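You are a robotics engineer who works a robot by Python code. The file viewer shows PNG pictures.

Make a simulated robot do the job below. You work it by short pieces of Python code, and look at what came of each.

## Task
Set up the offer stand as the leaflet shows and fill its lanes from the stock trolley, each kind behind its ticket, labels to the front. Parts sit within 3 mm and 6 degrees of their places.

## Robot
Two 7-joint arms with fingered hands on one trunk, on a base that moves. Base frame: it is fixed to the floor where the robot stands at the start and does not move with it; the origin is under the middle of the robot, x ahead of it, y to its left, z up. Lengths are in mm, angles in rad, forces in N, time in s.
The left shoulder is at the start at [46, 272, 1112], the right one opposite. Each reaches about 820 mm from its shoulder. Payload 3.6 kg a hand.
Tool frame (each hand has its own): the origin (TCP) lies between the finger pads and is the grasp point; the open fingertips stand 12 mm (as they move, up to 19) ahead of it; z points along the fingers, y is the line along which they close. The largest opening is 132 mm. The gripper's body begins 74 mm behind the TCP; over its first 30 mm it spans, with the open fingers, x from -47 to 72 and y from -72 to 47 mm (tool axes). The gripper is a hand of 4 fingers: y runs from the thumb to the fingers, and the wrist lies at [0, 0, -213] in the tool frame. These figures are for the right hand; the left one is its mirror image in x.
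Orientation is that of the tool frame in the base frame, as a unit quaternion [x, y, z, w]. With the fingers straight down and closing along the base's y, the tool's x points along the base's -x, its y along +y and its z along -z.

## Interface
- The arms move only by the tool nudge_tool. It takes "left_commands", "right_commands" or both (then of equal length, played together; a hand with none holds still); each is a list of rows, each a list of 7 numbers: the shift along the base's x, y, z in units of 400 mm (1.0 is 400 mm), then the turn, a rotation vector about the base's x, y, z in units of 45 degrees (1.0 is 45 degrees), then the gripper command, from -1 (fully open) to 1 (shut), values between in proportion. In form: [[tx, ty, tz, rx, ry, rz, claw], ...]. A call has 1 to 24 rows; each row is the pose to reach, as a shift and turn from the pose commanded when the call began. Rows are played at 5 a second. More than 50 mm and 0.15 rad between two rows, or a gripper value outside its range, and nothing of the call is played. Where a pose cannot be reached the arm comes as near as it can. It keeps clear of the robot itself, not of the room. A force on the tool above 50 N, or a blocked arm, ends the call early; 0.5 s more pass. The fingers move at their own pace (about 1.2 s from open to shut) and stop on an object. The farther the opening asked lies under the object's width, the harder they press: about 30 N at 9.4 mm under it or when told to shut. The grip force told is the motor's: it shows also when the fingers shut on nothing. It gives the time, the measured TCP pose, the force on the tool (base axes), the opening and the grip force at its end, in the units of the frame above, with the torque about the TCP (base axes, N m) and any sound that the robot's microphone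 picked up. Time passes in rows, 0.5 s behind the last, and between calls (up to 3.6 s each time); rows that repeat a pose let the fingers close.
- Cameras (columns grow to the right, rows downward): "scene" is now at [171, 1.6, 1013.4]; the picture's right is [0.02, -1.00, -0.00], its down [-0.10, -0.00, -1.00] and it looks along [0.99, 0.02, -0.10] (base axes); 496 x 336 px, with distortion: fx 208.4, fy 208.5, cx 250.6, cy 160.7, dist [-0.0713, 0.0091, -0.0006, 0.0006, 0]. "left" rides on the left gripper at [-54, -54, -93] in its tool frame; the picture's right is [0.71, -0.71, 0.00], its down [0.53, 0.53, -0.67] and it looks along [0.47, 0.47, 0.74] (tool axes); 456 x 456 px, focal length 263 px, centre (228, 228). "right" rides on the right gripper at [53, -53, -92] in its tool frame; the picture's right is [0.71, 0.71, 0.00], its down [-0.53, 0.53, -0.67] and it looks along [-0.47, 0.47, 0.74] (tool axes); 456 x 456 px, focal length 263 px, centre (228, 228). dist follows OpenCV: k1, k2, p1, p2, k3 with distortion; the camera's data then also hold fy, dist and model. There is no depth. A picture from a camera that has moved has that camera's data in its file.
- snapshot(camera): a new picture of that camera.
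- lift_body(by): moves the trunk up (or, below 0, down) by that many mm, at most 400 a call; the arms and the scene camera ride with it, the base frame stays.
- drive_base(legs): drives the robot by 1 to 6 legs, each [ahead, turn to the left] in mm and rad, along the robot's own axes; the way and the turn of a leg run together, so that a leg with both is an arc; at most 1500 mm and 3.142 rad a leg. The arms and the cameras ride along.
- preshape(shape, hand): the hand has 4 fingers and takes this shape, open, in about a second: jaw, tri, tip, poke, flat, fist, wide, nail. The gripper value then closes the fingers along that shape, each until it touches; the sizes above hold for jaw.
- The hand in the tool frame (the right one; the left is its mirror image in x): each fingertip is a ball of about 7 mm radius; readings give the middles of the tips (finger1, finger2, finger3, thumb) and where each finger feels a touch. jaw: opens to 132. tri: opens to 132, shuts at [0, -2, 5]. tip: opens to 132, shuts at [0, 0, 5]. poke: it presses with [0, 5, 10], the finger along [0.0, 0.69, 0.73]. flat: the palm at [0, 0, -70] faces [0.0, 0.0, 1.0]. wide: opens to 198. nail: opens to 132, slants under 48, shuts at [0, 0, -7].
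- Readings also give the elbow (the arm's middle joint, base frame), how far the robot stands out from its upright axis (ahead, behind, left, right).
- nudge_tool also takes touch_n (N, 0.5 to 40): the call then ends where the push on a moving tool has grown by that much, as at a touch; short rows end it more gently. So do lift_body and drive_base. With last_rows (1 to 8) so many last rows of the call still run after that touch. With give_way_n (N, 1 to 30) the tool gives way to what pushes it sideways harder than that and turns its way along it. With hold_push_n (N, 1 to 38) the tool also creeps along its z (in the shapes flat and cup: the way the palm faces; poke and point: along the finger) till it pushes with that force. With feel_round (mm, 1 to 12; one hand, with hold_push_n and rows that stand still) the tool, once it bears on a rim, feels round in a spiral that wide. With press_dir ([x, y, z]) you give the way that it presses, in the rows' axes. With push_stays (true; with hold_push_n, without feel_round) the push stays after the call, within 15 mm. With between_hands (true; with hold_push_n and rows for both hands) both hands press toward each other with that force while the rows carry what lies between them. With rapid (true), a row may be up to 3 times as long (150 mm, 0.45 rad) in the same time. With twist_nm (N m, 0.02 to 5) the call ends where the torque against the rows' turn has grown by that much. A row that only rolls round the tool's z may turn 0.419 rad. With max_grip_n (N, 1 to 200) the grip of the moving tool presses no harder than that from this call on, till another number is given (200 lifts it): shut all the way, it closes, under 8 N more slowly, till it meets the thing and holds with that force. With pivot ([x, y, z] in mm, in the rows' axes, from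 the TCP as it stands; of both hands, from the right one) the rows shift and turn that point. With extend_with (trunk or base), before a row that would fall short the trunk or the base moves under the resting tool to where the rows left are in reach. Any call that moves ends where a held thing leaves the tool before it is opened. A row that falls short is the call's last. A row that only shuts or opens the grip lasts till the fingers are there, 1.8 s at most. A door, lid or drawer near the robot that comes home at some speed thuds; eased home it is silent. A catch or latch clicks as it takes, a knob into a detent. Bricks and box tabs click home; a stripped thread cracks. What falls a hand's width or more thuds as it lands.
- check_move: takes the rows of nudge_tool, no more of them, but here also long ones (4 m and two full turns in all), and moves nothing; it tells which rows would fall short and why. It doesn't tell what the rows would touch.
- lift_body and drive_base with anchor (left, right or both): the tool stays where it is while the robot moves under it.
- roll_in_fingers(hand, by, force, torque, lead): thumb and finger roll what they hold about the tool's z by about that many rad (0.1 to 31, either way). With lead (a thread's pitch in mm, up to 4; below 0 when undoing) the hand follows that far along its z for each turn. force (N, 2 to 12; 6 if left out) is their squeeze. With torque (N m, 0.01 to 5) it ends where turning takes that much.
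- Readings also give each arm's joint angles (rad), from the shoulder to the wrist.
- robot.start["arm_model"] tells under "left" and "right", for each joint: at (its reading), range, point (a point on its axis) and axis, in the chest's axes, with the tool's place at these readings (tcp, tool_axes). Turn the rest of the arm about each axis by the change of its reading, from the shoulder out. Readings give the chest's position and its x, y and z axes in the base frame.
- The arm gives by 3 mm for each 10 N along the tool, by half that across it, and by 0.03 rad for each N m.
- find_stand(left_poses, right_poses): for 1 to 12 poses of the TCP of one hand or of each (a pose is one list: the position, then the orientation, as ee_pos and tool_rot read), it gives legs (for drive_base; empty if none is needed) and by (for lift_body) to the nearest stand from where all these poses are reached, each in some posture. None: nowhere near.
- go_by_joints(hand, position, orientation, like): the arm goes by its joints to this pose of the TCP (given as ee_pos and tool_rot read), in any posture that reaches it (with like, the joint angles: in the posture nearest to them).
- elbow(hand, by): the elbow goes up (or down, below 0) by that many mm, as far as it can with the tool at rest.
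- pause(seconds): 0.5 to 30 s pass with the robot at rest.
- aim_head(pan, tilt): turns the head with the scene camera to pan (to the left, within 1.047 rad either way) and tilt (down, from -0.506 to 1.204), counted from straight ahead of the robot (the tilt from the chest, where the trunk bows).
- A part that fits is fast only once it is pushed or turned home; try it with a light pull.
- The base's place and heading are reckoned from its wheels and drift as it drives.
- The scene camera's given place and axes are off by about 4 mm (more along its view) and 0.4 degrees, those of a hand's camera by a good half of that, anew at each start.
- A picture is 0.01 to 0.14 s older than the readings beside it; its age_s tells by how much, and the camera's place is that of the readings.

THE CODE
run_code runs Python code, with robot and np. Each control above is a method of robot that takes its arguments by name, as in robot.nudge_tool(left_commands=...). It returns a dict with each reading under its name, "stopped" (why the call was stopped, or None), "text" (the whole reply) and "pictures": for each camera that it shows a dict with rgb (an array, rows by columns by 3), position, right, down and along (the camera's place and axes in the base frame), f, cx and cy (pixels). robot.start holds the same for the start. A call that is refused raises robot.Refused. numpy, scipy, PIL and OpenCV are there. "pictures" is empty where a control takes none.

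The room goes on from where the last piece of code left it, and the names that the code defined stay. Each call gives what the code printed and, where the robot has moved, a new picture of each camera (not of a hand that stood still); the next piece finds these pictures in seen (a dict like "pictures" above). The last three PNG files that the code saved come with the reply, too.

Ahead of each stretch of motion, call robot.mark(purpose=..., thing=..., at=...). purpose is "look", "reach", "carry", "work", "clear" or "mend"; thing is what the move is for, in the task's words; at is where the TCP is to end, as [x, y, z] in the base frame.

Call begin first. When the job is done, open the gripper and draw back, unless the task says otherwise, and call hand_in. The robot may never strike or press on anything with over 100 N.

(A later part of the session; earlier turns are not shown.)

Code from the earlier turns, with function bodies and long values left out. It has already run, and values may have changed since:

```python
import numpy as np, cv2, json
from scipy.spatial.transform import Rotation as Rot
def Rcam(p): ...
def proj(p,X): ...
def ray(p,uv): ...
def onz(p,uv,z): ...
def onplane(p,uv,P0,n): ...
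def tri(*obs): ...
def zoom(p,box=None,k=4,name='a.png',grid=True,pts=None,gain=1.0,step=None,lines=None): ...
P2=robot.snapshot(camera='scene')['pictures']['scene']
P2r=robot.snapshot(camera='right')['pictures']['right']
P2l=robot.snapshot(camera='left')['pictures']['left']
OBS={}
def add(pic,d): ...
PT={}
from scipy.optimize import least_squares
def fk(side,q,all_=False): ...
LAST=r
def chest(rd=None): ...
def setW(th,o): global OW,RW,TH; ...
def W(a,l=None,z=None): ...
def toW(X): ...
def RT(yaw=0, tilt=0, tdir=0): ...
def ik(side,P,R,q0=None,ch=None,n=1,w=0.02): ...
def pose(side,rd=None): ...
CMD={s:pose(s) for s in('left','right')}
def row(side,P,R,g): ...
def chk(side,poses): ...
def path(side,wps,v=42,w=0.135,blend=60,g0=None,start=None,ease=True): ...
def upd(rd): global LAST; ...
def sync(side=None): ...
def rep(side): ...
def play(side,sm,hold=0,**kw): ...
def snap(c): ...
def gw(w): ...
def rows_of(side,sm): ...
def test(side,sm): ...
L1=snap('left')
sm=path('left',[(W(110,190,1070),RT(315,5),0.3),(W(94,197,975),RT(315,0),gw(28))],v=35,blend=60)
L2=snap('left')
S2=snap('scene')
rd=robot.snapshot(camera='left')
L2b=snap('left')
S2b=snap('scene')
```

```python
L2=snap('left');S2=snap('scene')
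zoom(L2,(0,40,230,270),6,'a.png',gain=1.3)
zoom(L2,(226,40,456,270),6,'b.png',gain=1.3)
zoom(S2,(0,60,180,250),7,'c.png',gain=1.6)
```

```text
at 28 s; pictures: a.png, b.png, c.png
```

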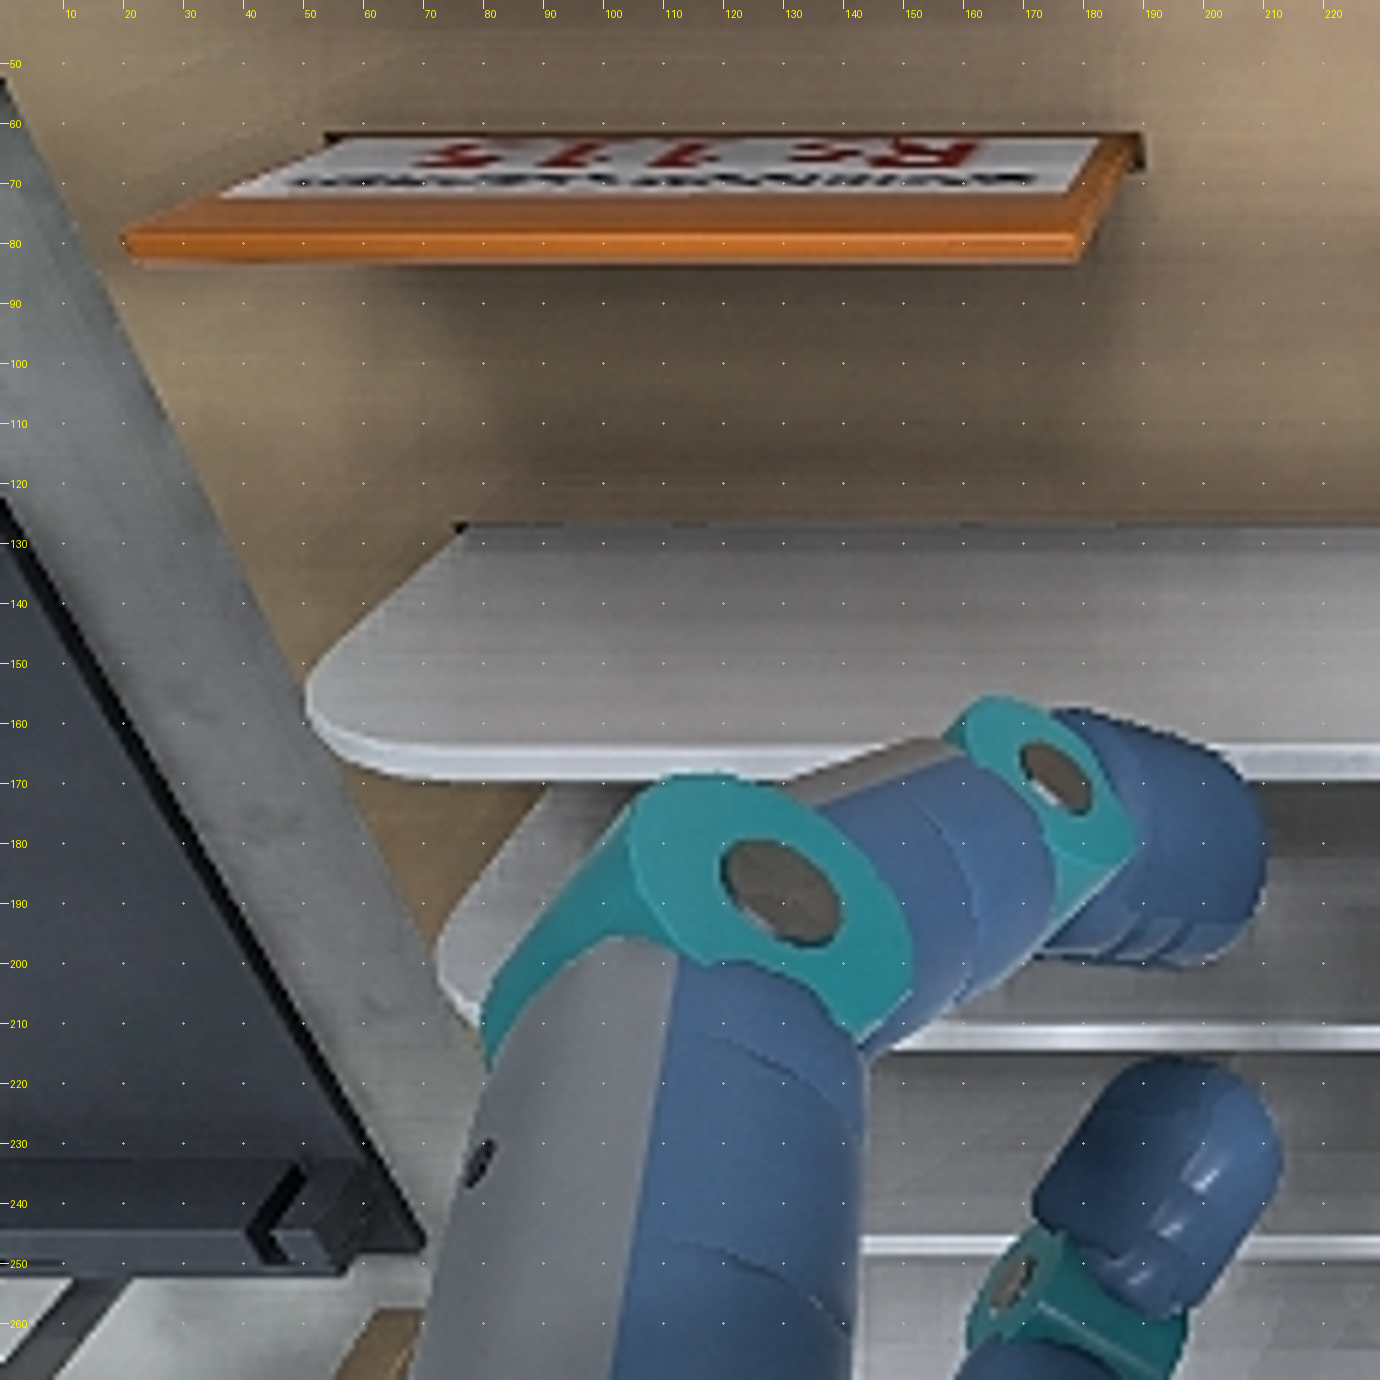

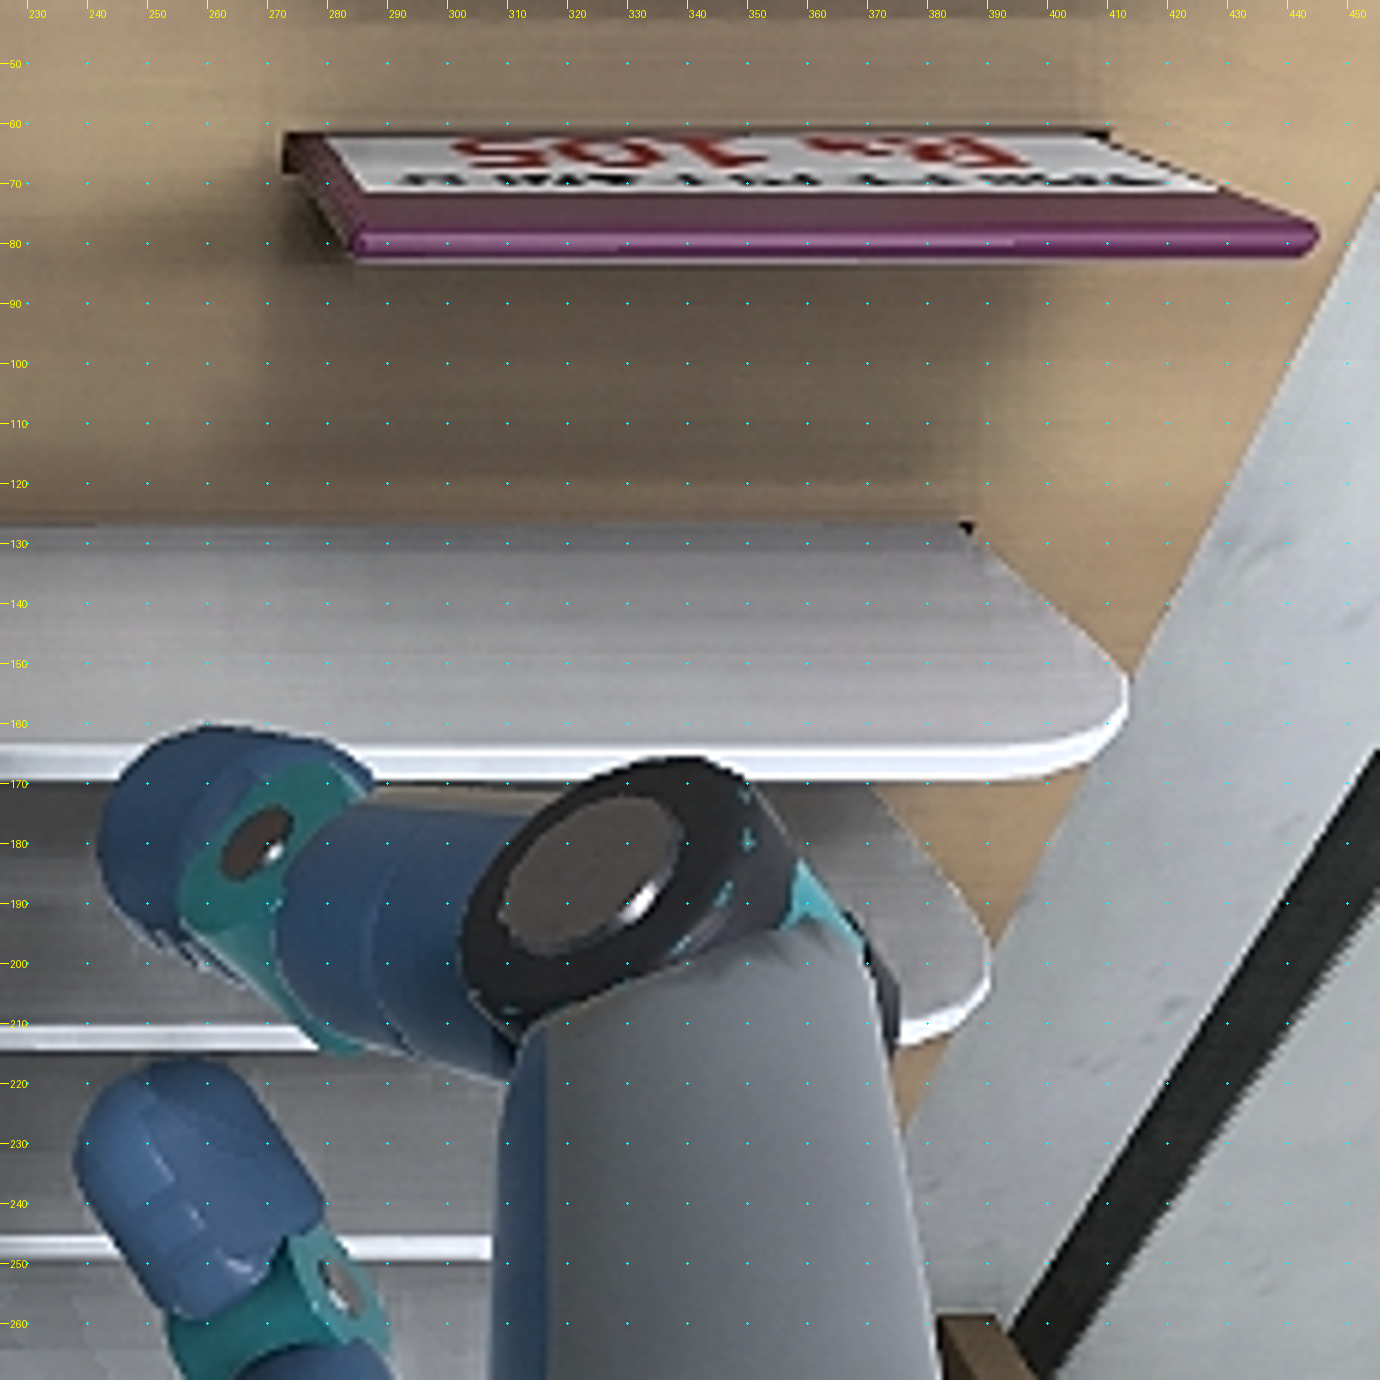

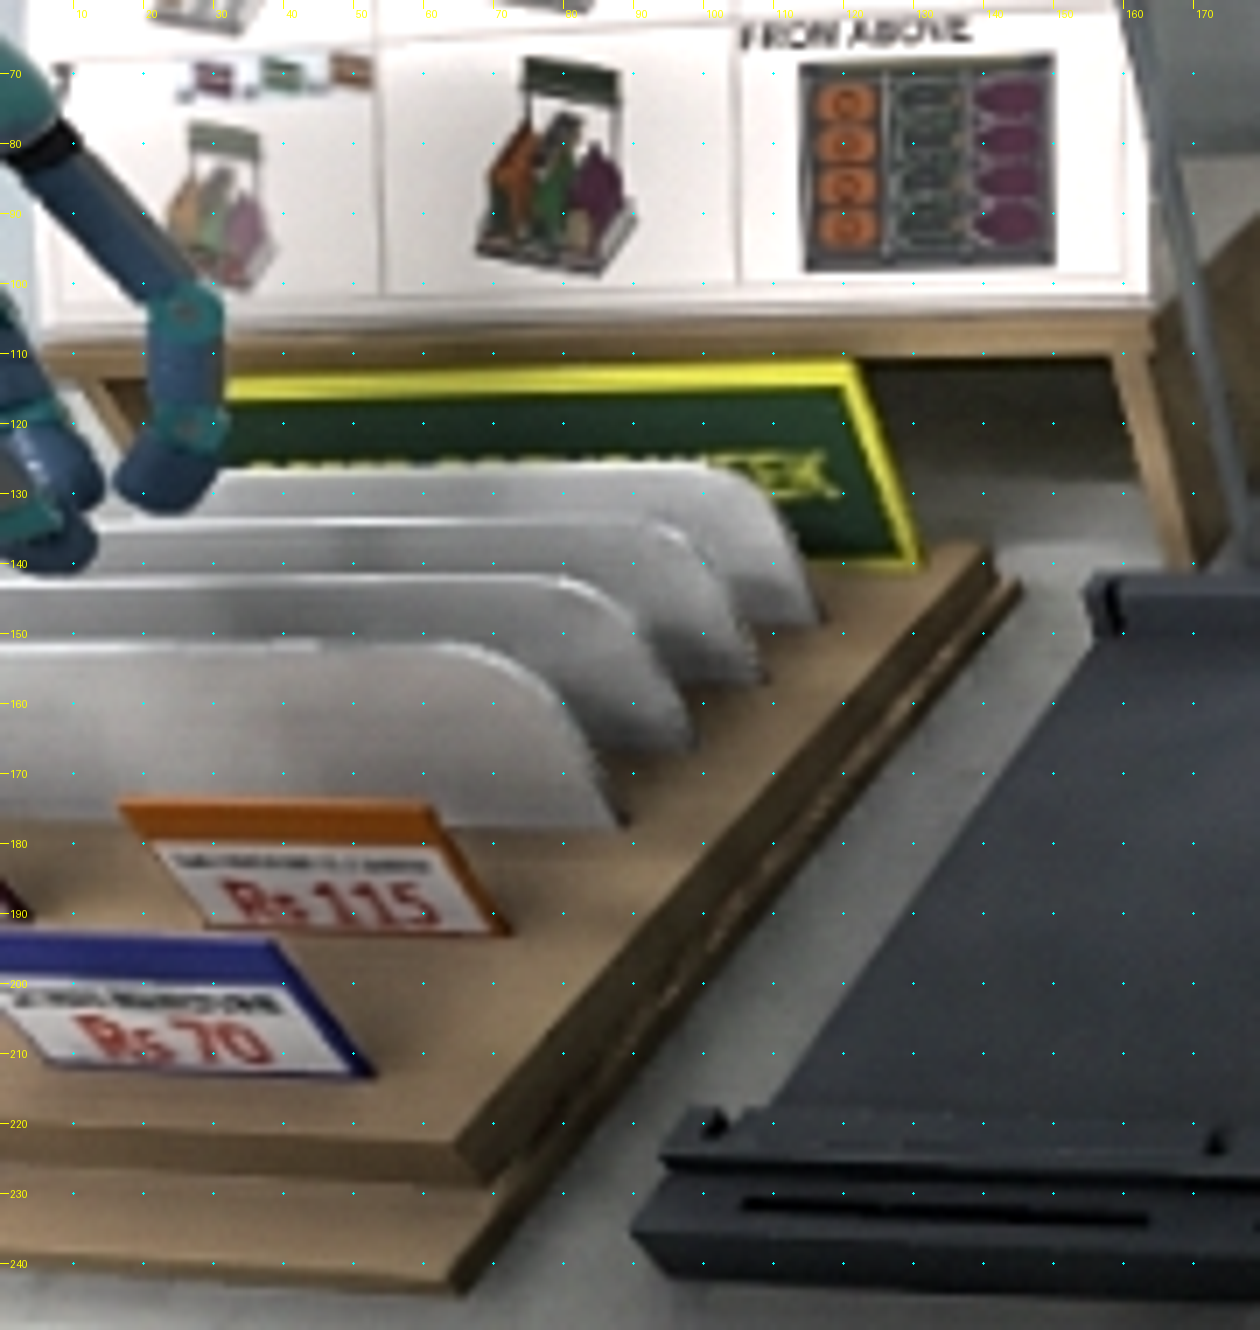

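```python
for p,c in((P2,'scene'),(P2l,'left'),(P2r,'right')): p['cam']=c
add(L2,dict(orTL=(179.3,80),orTR=(20,80),orBR=(54,64),purTL=(445,79.5),purTR=(284,80),purBR=(273.5,64.5),D1BR=(75.5,129),D1BL=(387.3,129),B1=(43,247),riserTR=(7,335),leafBR=(3,341.5)))
add(S2,dict(orTL=(16.7,174.3),orTR=(60,174.5),orBR=(72,192.8),blueBR=(53,213),D1BR=(89,177),D2BR=(98,166),D3BR=(108.5,156.7),D4BR=(116.7,148.3),signBR=(130.3,140.7),signTR=(121.3,111.3),trayTopFR=(64.8,222.8),trayTopBR=(140,137.3),B1=(158.5,143),F1=(101.8,220),F2=(173.2,222.6),T1L=(105.7,231.3),T1R=(163.5,233.7),panTR=(150,67.7),panTL=(113.7,69),leafBR=(164,103.8)))
add(P2,dict(orTR=(90.7,219.5),purTR=(28,216.7),purBR=(39.5,229.7)))
add(P2l,dict(purTL=(116,177.3),purBR=(134.5,153.7)))
add(L1,dict(panTR=(455-330.3,455-303.4),panTL=(455-242.5,455-303.4),leafBR=(455-362.5,455-384.5),riserLegBR=(455-335.5,455-437.5),signTR=(455-280.5,455-425)))
MOUNT={c:np.zeros(6) for c in('scene','left','right')}
def corr(p,m=None,e=None):
    m=MOUNT[p['cam']] if m is None else m
    if e is not None: m=m+e
    R=Rcam(p).T;u,_,vt=np.linalg.svd(R);R=u@vt
    q=dict(p);q['position']=p['position']+R@m[:3];R2=R@Rot.from_rotvec(m[3:]/1000).as_matrix()
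    q['right'],q['down'],q['along']=R2.T;return q
def BA(names=None,verbose=True,sig=0.6):
    names=[k for k in (names or OBS) if len(OBS[k])>1]
    pics=[];
    for k in names:
        for p,uv in OBS[k]:
            if not any(p is q for q in pics): pics.append(p)
    cams=['scene','left','right']
    byp=[[(i,uv) for i,k in enumerate(names) for p,uv in OBS[k] if p is q] for q in pics]
    X0=np.array([tri(*[(corr(p),uv) for p,uv in OBS[k]])[0] for k in names])
    x0=np.r_[np.concatenate([MOUNT[c] for c in cams]),np.zeros(6*len(pics)),X0.ravel()]
    pr=np.r_[3,3,5,5,5,5,[1.8,1.8,2.5,3,3,3]*2]
    def f(x):
        M=x[:18].reshape(3,6);E=x[18:18+6*len(pics)].reshape(-1,6);X=x[18+6*len(pics):].reshape(-1,3)
        res=[x[:18]/pr,(E/np.array([.6,.6,.6,1.5,1.5,1.5])).ravel()]
        for j,p in enumerate(pics):
            q=corr(p,M[cams.index(p['cam'])],E[j]);idx=[i for i,_ in byp[j]];uv=np.array([u for _,u in byp[j]])
            res.append(((proj(q,X[idx])-uv)/sig).ravel())
        return np.concatenate(res)
    s=least_squares(f,x0,loss='soft_l1',max_nfev=25);x=s.x
    M=x[:18].reshape(3,6);E=x[18:18+6*len(pics)].reshape(-1,6);X=x[18+6*len(pics):].reshape(-1,3)
    for c,m in zip(cams,M): MOUNT[c]=m
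    for p,e in zip(pics,E): p['e']=e
    for k,v in zip(names,X): PT[k]=v
    if verbose:
        print(MOUNT)
        for k in names: print(k,toW(PT[k]),[np.round(proj(C_(p),PT[k])[0]-uv,1).tolist() for p,uv in OBS[k]])
def C_(p): return corr(p,None,p.get('e'))
BA()
Ptl,Rtl=pose('left')
for n,uv in dict(PIP=(26,104),DIP=(26.5,120.5),kn=(6,80),tip=(21,128),out1=(32,120),out2=(29,128),bot=(23,133)).items():
    print(n,[((onplane(C_(S2),uv,Ptl+Rtl[:,0]*o,Rtl[:,0])-Ptl)@Rtl) for o in(0,-8)])
```

```text
{'scene': array([-1.1,  1.6,  3.1, -1.5, -1.6,  1.9]), 'left': array([ 0. , -0.5, -0.5,  1.1, -0.5, -0.8]), 'right': array([ 0.6,  0.5, -8. , -1.6,  1.5, -0.6])}
F1 [  0.5   0.7 870.6] [[-0.0, -0.2], [0.0, 0.2], [0.1, 0.1]]
F2 [   0.4 -107.5  870.7] [[0.1, -0.2], [-0.1, 0.2], [0.1, -0.1], [0.0, 0.1]]
F3 [   0.1 -216.6  872.4] [[-0.0, -0.1], [-0.1, -0.0], [0.1, -0.2]]
F4 [   0.3 -325.2  872.2] [[-0.2, -0.1], [0.1, -0.1], [0.1, -0.2]]
B1 [222.   -0.7 871.9] [[-0.0, 0.3], [0.1, -0.1], [-0.0, 0.4], [-0.2, 0.6]]
B2 [ 219.4 -109.7  875.2] [[0.2, 0.2], [0.1, 0.5]]
B3 [ 221.3 -216.9  874.9] [[0.1, 0.1], [0.0, 0.2]]
B4 [ 221.1 -324.3  874.7] [[0.3, 0.3], [0.0, 0.5]]
T1L [-15.5 -12.8 866.4] [[0.2, -0.1], [-0.0, 0.0], [-0.1, 0.0]]
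T1R [-16.4 -98.4 868.1] [[0.1, 0.0], [-0.1, 0.0], [-0.1, -0.3], [-0.2, -0.1]]
T2L [ -15.9 -120.5  867.7] [[-0.0, 0.0], [0.2, 0.0], [-0.2, 0.2]]
T2R [ -15.9 -206.   868.1] [[-0.1, -0.1], [0.0, 0.2], [-0.2, -0.3]]
T3L [ -15.6 -228.2  867.7] [[0.0, -0.1], [-0.1, -0.0], [0.1, -0.2]]
T3R [ -15.3 -313.3  867.3] [[0.0, -0.0], [-0.2, -0.1], [0.2, -0.1]]
trayFR [-27.5  46.8 859.4] [[-0.3, -0.0], [0.1, -0.7]]
trayTopFR [ -8.3  54.1 871.9] [[0.1, 0.1], [-0.1, 0.0], [-0.0, -0.1]]
trayTopBR [250.4  56.4 873.1] [[-0.7, -0.1], [0.2, -0.3], [0.1, 0.0]]
blueTL [  6.8 168.8 913.7] [[0.1, 0.0], [-0.0, 0.3]]
blueBR [  7.5  86.3 873.1] [[-0.1, -0.1], [0.1, -0.1], [-0.0, 0.1]]
orTL [ 53.2 171.8 911.5] [[0.4, 0.4], [-0.6, 0.0], [-0.0, -0.1], [-0.2, -0.3]]
orBR [ 52.6  86.9 873.3] [[-0.1, -0.3], [-0.2, 0.0], [0.0, -0.1], [0.2, 0.1]]
D1BR [ 94.3  84.3 873.2] [[0.0, -0.1], [0.4, -0.1], [-0.0, 0.2], [-0.2, 0.5]]
D2BR [128.5  86.6 873.8] [[-0.0, -0.7], [0.0, 0.7], [0.4, 0.4]]
D3BR [162.3  85.1 874. ] [[0.2, -0.2], [-0.1, 0.4], [0.0, 0.2]]
D4BR [194.6  84.6 875.7] [[-0.1, 0.1], [0.1, -0.3], [-0.1, -0.0]]
signBR [232.4  70.6 874.4] [[-0.0, 0.3], [-0.2, 0.5], [-0.1, 0.0], [0.5, -0.2]]
signTR [234.4  70.  946.3] [[-0.4, -0.3], [1.9, -1.7], [0.1, 0.4], [0.1, 0.0], [0.2, -0.0]]
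leafBR [266.4 -16.7 953.2] [[-0.2, 0.1], [0.6, -0.0], [-0.0, -0.6], [0.2, -0.0], [-0.1, -1.1], [-0.1, 0.2]]
riserLegBR [265.3  -9.9 851.2] [[-0.1, 0.2], [-0.3, 0.0], [-0.1, -0.1], [-0.1, -0.0]]
riserTR [265.1 -16.1 947.4] [[-0.4, -0.1], [-0.6, 0.2], [-0.1, -0.2]]
panTR [ 305.    15.  1022.8] [[0.0, 0.2], [-0.2, -0.0], [-0.0, -0.3], [-0.0, -0.2]]
panTL [ 305.3  102.3 1022.7] [[-0.1, 0.1], [0.0, -0.1], [0.2, -0.3], [0.1, -0.1]]
barRtop [ 230.5 -297.8 1162.2] [[0.1, 0.1], [0.0, 0.1]]
barLtop [ 230.9  -27.4 1163. ] [[-0.0, -0.0], [0.0, -0.0]]
riserBackR [473.4 -13.3 945.9] [[0.3, 0.3], [0.2, 0.6]]
orTR [ 53.   88.3 912.6] [[-0.0, 0.1], [-0.0, -0.1], [-0.1, 0.5]]
purTL [ 52.1 308.8 915.5] [[-0.0, -0.0], [-0.0, 0.0]]
purTR [ 52.9 226.8 912.7] [[-0.0, 0.0], [-0.1, 0.1]]
purBR [ 52.9 226.3 873. ] [[-0.0, -0.1], [0.1, -0.1], [-0.3, -0.1]]
PIP [array([  0. ,  45. , -29.5]), array([ -8. ,  45.9, -31.1])]
DIP [array([ 0. , 33.7, -3. ]), array([-8. , 34.7, -5.1])]
kn [array([  0. ,  37.6, -70.9]), array([ -8. ,  38.5, -71.8])]
tip [array([ 0. , 21.2,  6.8]), array([-8. , 22.4,  4.6])]
out1 [array([ 0. , 41. , -1.5]), array([-8. , 41.9, -3.6])]
out2 [array([ 0. , 31.2, 10.4]), array([-8. , 32.2,  8.1])]
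bot [array([ 0. , 19.8, 16. ]), array([-8. , 21. , 13.6])]
at 28 s; pictures: none, as the robot has not moved
```

```python
c=C_(L2);A_=RW[:,0];Lx=RW[:,1]
for uv in [(77.5,126.7),(385,126.5),(75,126.5),(387.5,126.5),(53.5,61.3),(190,61.3),(190,67.7),(272.5,61.3),(272.5,68.3),(410.5,61)]: print(uv,toW(onz(c,uv,873.2)))
for af in (92,92.5,93):
  print(af,[toW(onplane(c,uv,W(af,0,0),A_)) for uv in [(100,163.5),(380,163.5),(50.3,154),(413.5,154)]])
print([toW(onplane(C_(P2),uv,W(94,0,0),A_)) for uv in [(50,196.3)]],[toW(onplane(C_(S2),uv,W(94,0,0),A_)) for uv in [(20,152.3),(55,152)]])
for z in (929,930,931,932):
  print(z,[round(toW(onz(c,(228,v),z))[0],1) for v in (163.5,169.4,210.2,214.5,245.3,249.3,273.5,276.8)])
```

```text
(77.5, 126.7) [ 92.5  86.5 873.2]
(385, 126.5) [ 92.2 312.8 873.2]
(75, 126.5) [ 92.3  84.7 873.2]
(387.5, 126.5) [ 92.2 314.6 873.2]
(53.5, 61.3) [ 51.2  87.1 873.2]
(190, 61.3) [ 51.2 173.4 873.2]
(190, 67.7) [ 54.7 173.1 873.2]
(272.5, 61.3) [ 51.2 225.5 873.2]
(272.5, 68.3) [ 55.  225.9 873.2]
(410.5, 61) [ 51.  312.4 873.2]
92 [array([ 92. , 123.9, 929.9]), array([ 92. , 284.9, 929.6]), array([ 92. ,  89.3, 918. ]), array([ 92. , 310.4, 917.7])]
92.5 [array([ 92.5, 123.4, 929. ]), array([ 92.5, 285.5, 928.7]), array([ 92.5,  88.6, 917. ]), array([ 92.5, 311.1, 916.6])]
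93 [array([ 93. , 122.9, 928. ]), array([ 93. , 286.1, 927.7]), array([ 93. ,  87.8, 916. ]), array([ 93. , 311.9, 915.6])]
[array([ 94. , 200.5, 930.4])] [array([ 94. , 195.3, 928.2]), array([ 94. , 122.8, 929. ])]
929 [np.float64(92.4), np.float64(96.2), np.float64(126.6), np.float64(130.3), np.float64(159.9), np.float64(164.3), np.float64(193.6), np.float64(198.0)]
930 [np.float64(91.9), np.float64(95.7), np.float64(125.8), np.float64(129.5), np.float64(158.9), np.float64(163.2), np.float64(192.3), np.float64(196.7)]
931 [np.float64(91.3), np.float64(95.1), np.float64(125.0), np.float64(128.7), np.float64(157.9), np.float64(162.2), np.float64(191.0), np.float64(195.4)]
932 [np.float64(90.8), np.float64(94.5), np.float64(124.3), np.float64(127.9), np.float64(156.9), np.float64(161.1), np.float64(189.8), np.float64(194.1)]
at 28 s; pictures: none, as the robot has not moved
```

```python
def mv(side,wps,hold=0,v=42,w=0.135,blend=60,ease=True,**kw):
    return play(side,path(side,wps,v=v,w=w,blend=blend,ease=ease),hold=hold,**kw)
def grip(side,g,n=1,**kw):
    P,R=CMD[side];return play(side,[(P,R,g)]*n,**kw)
robot.mark(purpose="reach",thing="divider",at=W(94,199.6,924).tolist())
Rg=RT(315,0)
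sm=[(W(93.5,199.6,958),Rg,gw(23)),(W(93.3,199.6,945),Rg,gw(23))]
play('left',sm)
ok=mv('left',[(W(93.3,199.6,924),Rg,None)],v=5,ease=False,touch_n=3)
print(LAST['left_fingertips'])
L3=snap('left');zoom(L3,(40,100,420,340),4,'a.png',gain=1.3)
```

```text
left t 29.2 W [ 94.6 199.1 943.9] err [ 1.3 -0.5 -1.1] rot [-0.002, 0.001, 0.002] F [ 0.1 -0.4 -0.4] T [0.01, -0.01, -0.01] w 23.8 gf 0.1 stop None
   q [1.787, 1.262, -2.257, 1.684, -1.194, 0.88, 2.827] elbow [-125.6  281.1 1336.2]
   ! left joints allow a turn about the tool's z of: [5.76, -0.175]
left t 30.5 W [ 92.7 198.8 925.3] err [-0.6 -0.8  1.3] rot [-0.002, 0.001, 0.002] F [-0.3  0.4  0.5] T [-0.01, 0.03, -0.01] w 22.8 gf 0.0 stop None
   q [1.745, 1.237, -2.258, 1.674, -1.208, 0.84, 2.838] elbow [-119.3  278.1 1326.1]
   ! left joints allow a turn about the tool's z of: [5.934, -0.175]
[[-18.2, -0.5, 5.2], [-0.4, 18.2, 5.3], [18.4, -0.4, 4.7], [-0.5, -18.1, 4.7]]
at 31 s; pictures: scene, left, a.png
```

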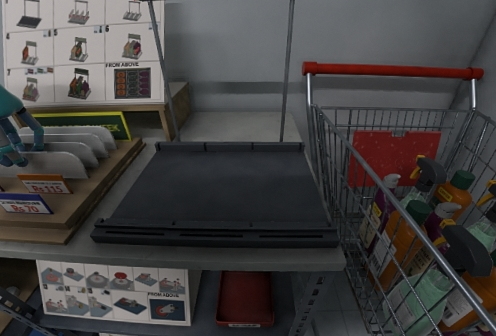

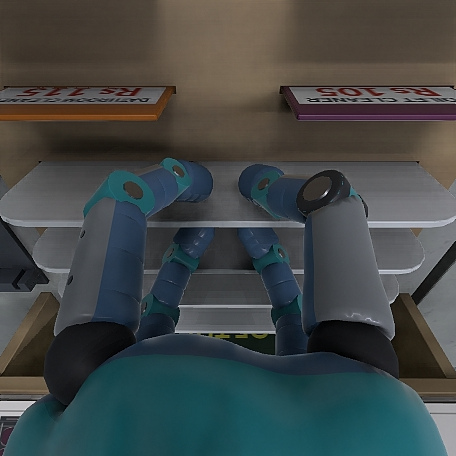

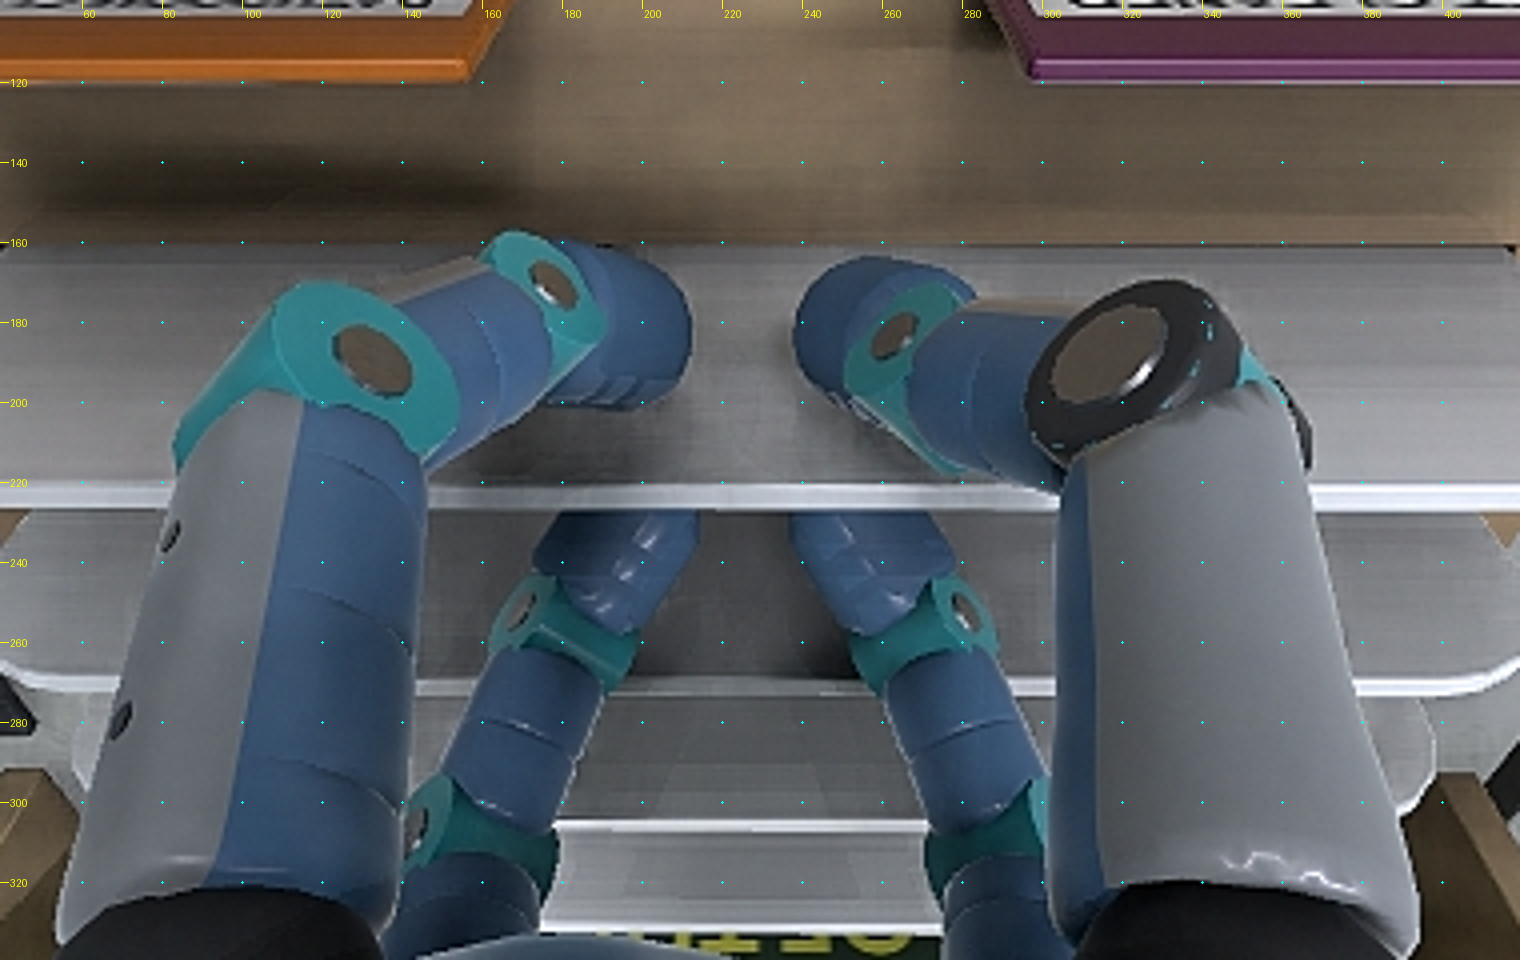

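```python
add(L2,dict(d1tf=(228,163.5),d1tb=(228,169.4),d1s=(228,126.6)));add(L3,dict(d1tf=(228,220.3),d1tb=(228,227.2),d1s=(228,160.7)))
for k in('d1tf','d1tb','d1s'): print(k,toW(tri(*[(C_(p),uv) for p,uv in OBS.pop(k)])[0]))
play('left',[(W(94.3,199.6,922.7),Rg,gw(12)),(W(94.3,199.6,922.7),Rg,1),(W(94.3,199.6,922.7),Rg,1),(W(94.3,199.6,922.7),Rg,1)])
print(LAST['text'][:700])
L4=snap('left');zoom(L4,(0,100,456,340),3,'a.png',gain=1.3)
```

```text
d1tf [ 92.5 198.3 928.9]
d1tb [ 95.7 198.3 930. ]
d1s [ 93.6 198.1 869.9]
left t 32.2 W [ 92.3 199.1 923.2] err [-2.  -0.5  0.5] rot [-0.001, -0.002, 0.0] F [ 2.1  0.2 -0.1] T [-0.03, -0.04, -0.05] w 7.2 gf 30.3 stop None
   q [1.74, 1.234, -2.257, 1.669, -1.208, 0.834, 2.836] elbow [-116.5  278.6 1322.4]
   ! left_touch: [[-5.7, 2.5, 8.3], [-3.8, 5.9, 6.1], [6.2, -2.8, 7.1], [1.7, -3.7, 4.0]]
   ! left joints allow a turn about the tool's z of: [5.934, -0.175]
clock: 32.2
left_ee_pos: [772.0, -89.0, 923.2]
left_tool_rot: [0.851, 0.525, 0.001, 0.001]
left_contact_force: [1.9, 0.8, -0.1]
left_mean force: [0.47, -0.07, 0.25]
left_ft_torque: [-0.01, -0.05, -0.05]
left_grip_width: 7.2
left_grasp_force: 30.3
left_shape: jaw
left_fingertips: [[-8.2, -0.4, 3.6], [0.0, 9.5, 4.4], [9.5, 0.2, 3.5], [0.3, -7.1, 2.3]]
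left_touch: [[-5.7, 2.5, 8.3], [-3.8, 5.9, 6.1], [6.2, -2.8, 7.1], [1.7, -3.7, 4.0]]
left_joint angles: [1.74, 1.234, -2.257, 1.669, -1.208, 0.834, 2.836]
left_elbow: [548.8, -79.2, 1322.4]
right_ee_pos: [953.2, -808.8, 1345.1]
right_tool_rot: [-0.168, 0.986, 0.001, -0.001]
right_contact_force: [-0.3, -0.1, -0.3]
right_mean force: [0.09, -0.15, 0
at 32 s; pictures: scene, left, a.png
```

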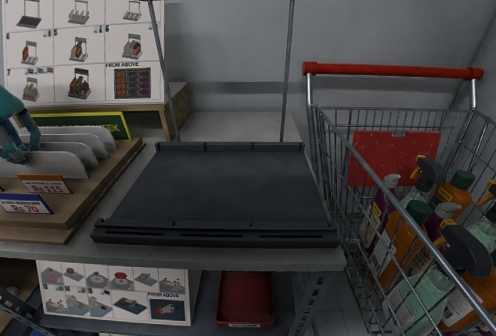

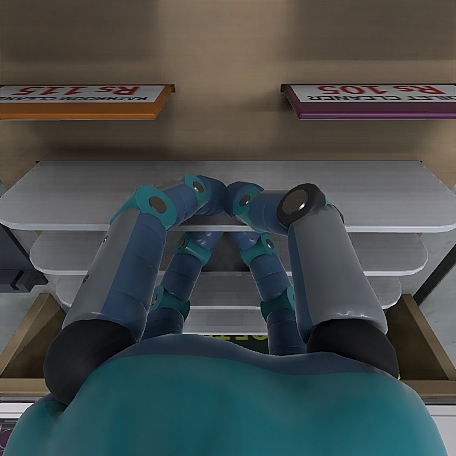

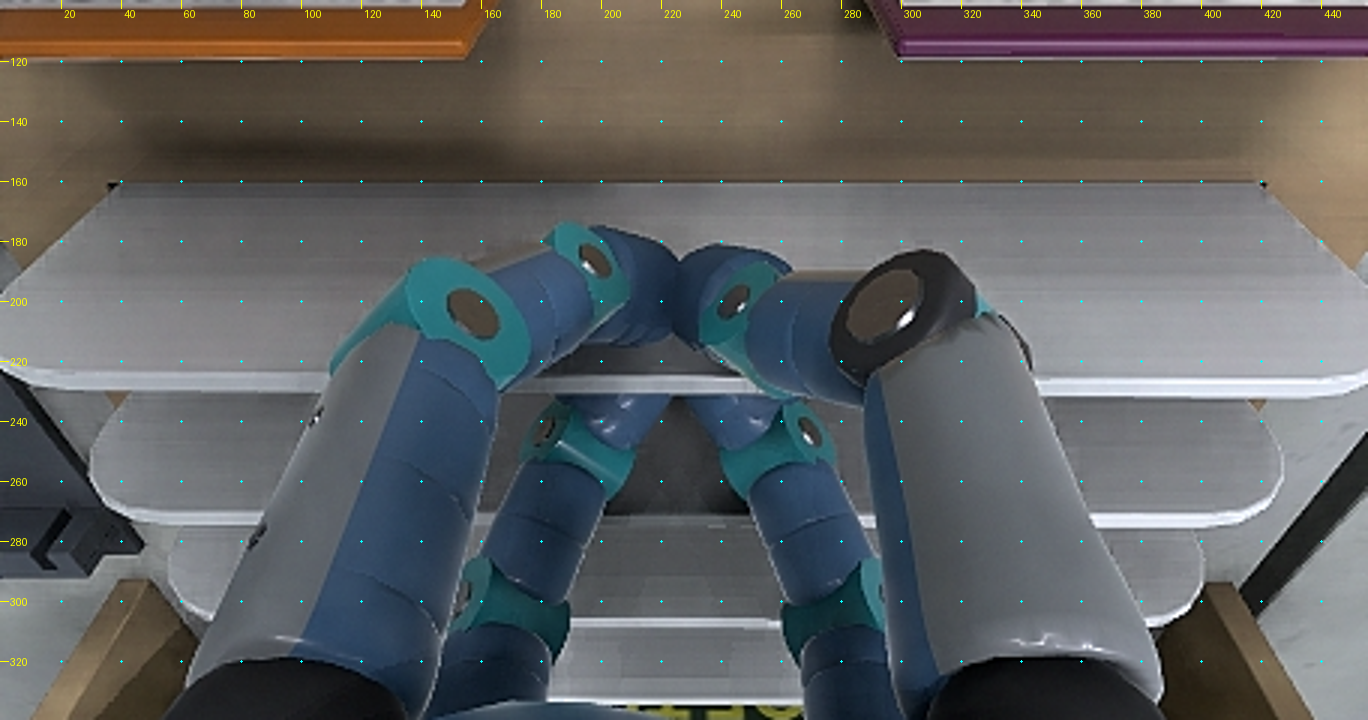

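```python
robot.mark(purpose="carry",thing="divider",at=W(110.7,0,923).tolist())
Rp=RT(225,0)
ok=play('left',[(W(94.3,199.6,z),Rg,1) for z in (927,935,947)])
if ok and abs(LAST['left_contact_force'][2])<5:
    sm=path('left',[(W(90,195,1015),Rg,None),(W(95,60,1020),RT(250,0),None),(W(110.7,0,1000),Rp,None),(W(110.7,0,955),Rp,None)],v=35,w=0.12,blend=[30,50,25])
    test('left',sm)
    play('left',sm,hold=1)
print(LAST['left_fingertips'])
L5=snap('left');S5=snap('scene');zoom(L5,(0,60,456,340),3,'a.png',gain=1.5);zoom(S5,(70,60,250,250),7,'b.png',gain=1.8)
```

```text
left t 33.3 W [ 92.8 198.  949.8] err [-1.5 -1.6  2.8] rot [-0.002, 0.001, 0.002] F [ 0.3  0.5 -2.1] T [0.0, 0.01, -0.01] w 7.2 gf 30.0 stop None
   q [1.794, 1.269, -2.25, 1.693, -1.197, 0.892, 2.833] elbow [-125.6  280.4 1336.6]
   ! left_touch: [[-6.2, 3.6, 8.8], [-2.5, 6.4, 7.5], [5.8, -2.4, 6.6], [2.2, -4.6, 3.7]]
   ! left joints allow a turn about the tool's z of: [5.934, -0.175]
18 rows: every row is in reach
left t 37.4 W [108.   -0.3 955.2] err [-2.7 -0.3  0.2] rot [0.001, 0.002, -0.001] F [-0.3 -0.7 -1.1] T [0.0, -0.02, 0.0] w 7.2 gf 30.0 stop None
   q [1.777, 0.89, -1.995, 1.73, -1.288, 0.977, 1.78] elbow [ -48.9  188.1 1325.9]
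   ! left_touch: [[-5.9, 3.0, 8.5], [-2.5, 6.5, 7.2], [5.6, -2.3, 4.9], [2.2, -4.9, 3.5]]
   ! left joints allow a turn about the tool's z of: [4.712, -1.571]
[[-8.2, -0.4, 3.6], [0.0, 9.5, 4.4], [8.7, 0.1, 4.2], [0.3, -7.1, 2.3]]
at 37 s; pictures: scene, left, a.png, b.png
```

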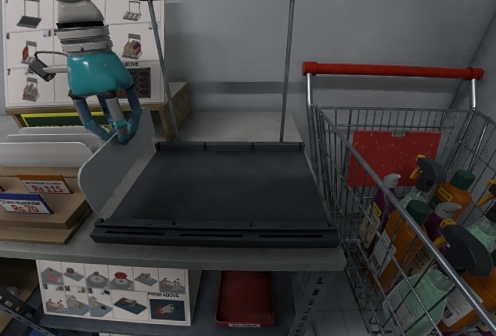

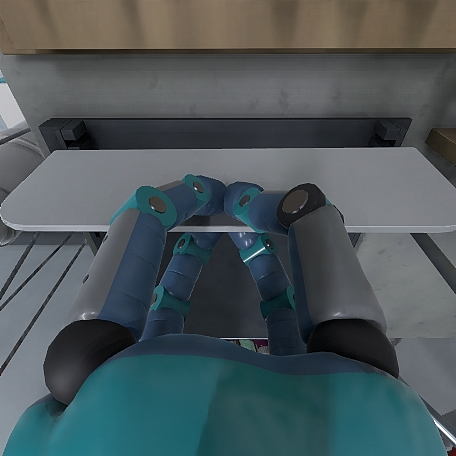

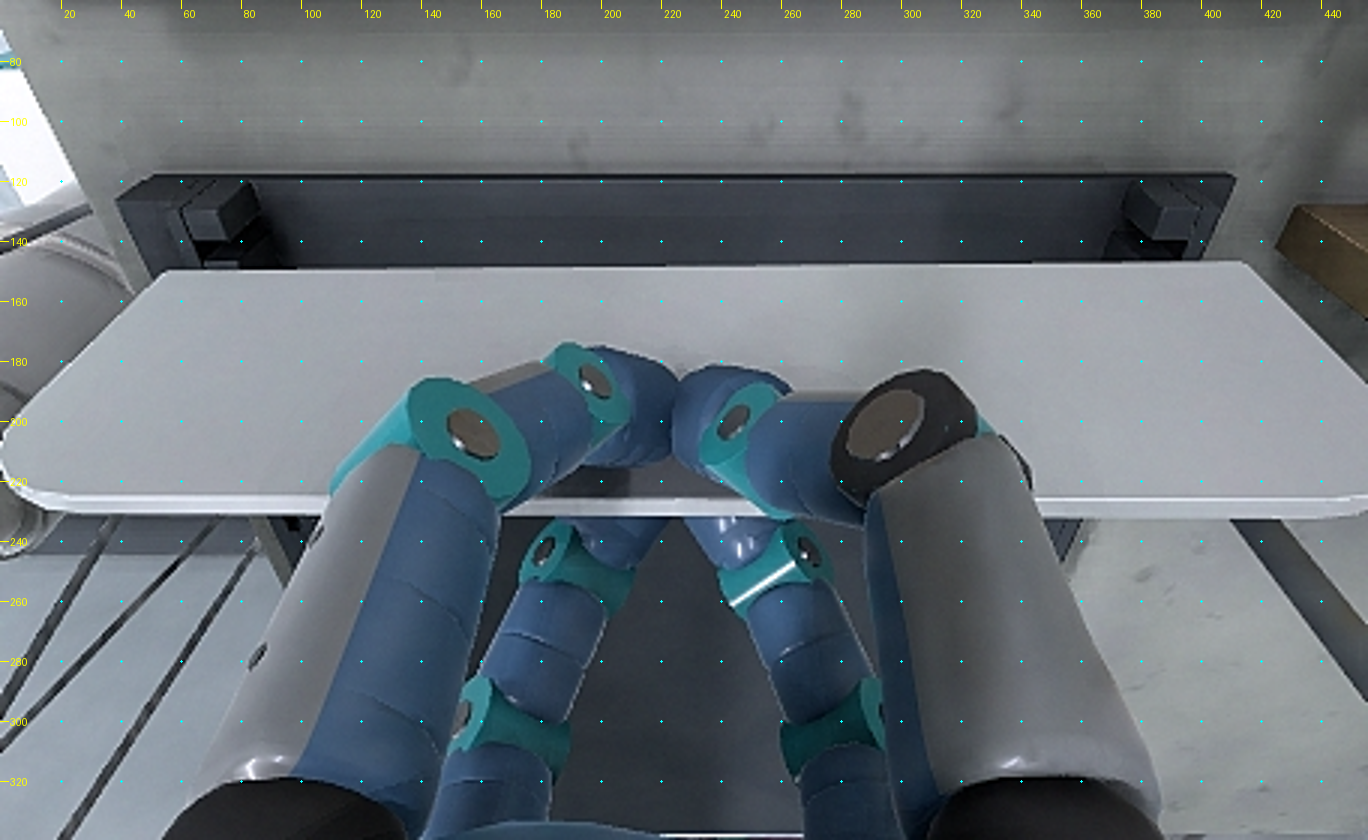

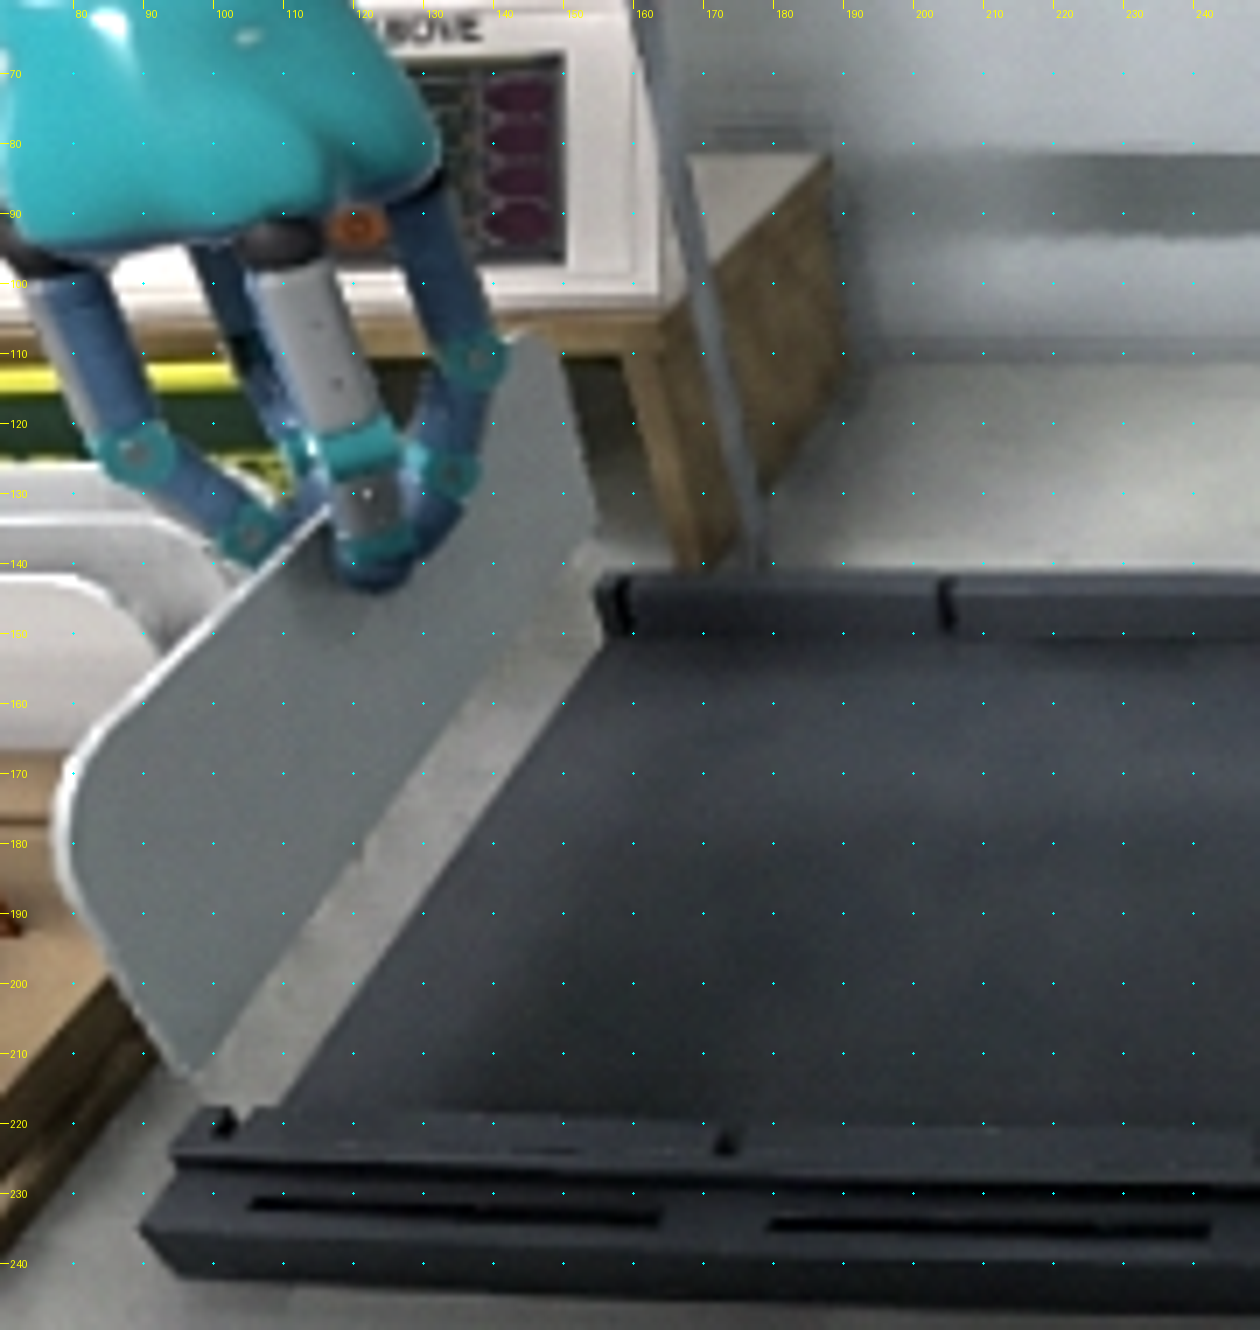

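```python
zoom(L5,(0,110,110,240),10,'a.png',gain=1.9)
zoom(L5,(346,110,456,240),10,'b.png',gain=1.9)
zoom(L4,(0,250,70,300),16,'c.png',gain=2.2)
```

```text
at 37 s; pictures: a.png, b.png, c.png
```

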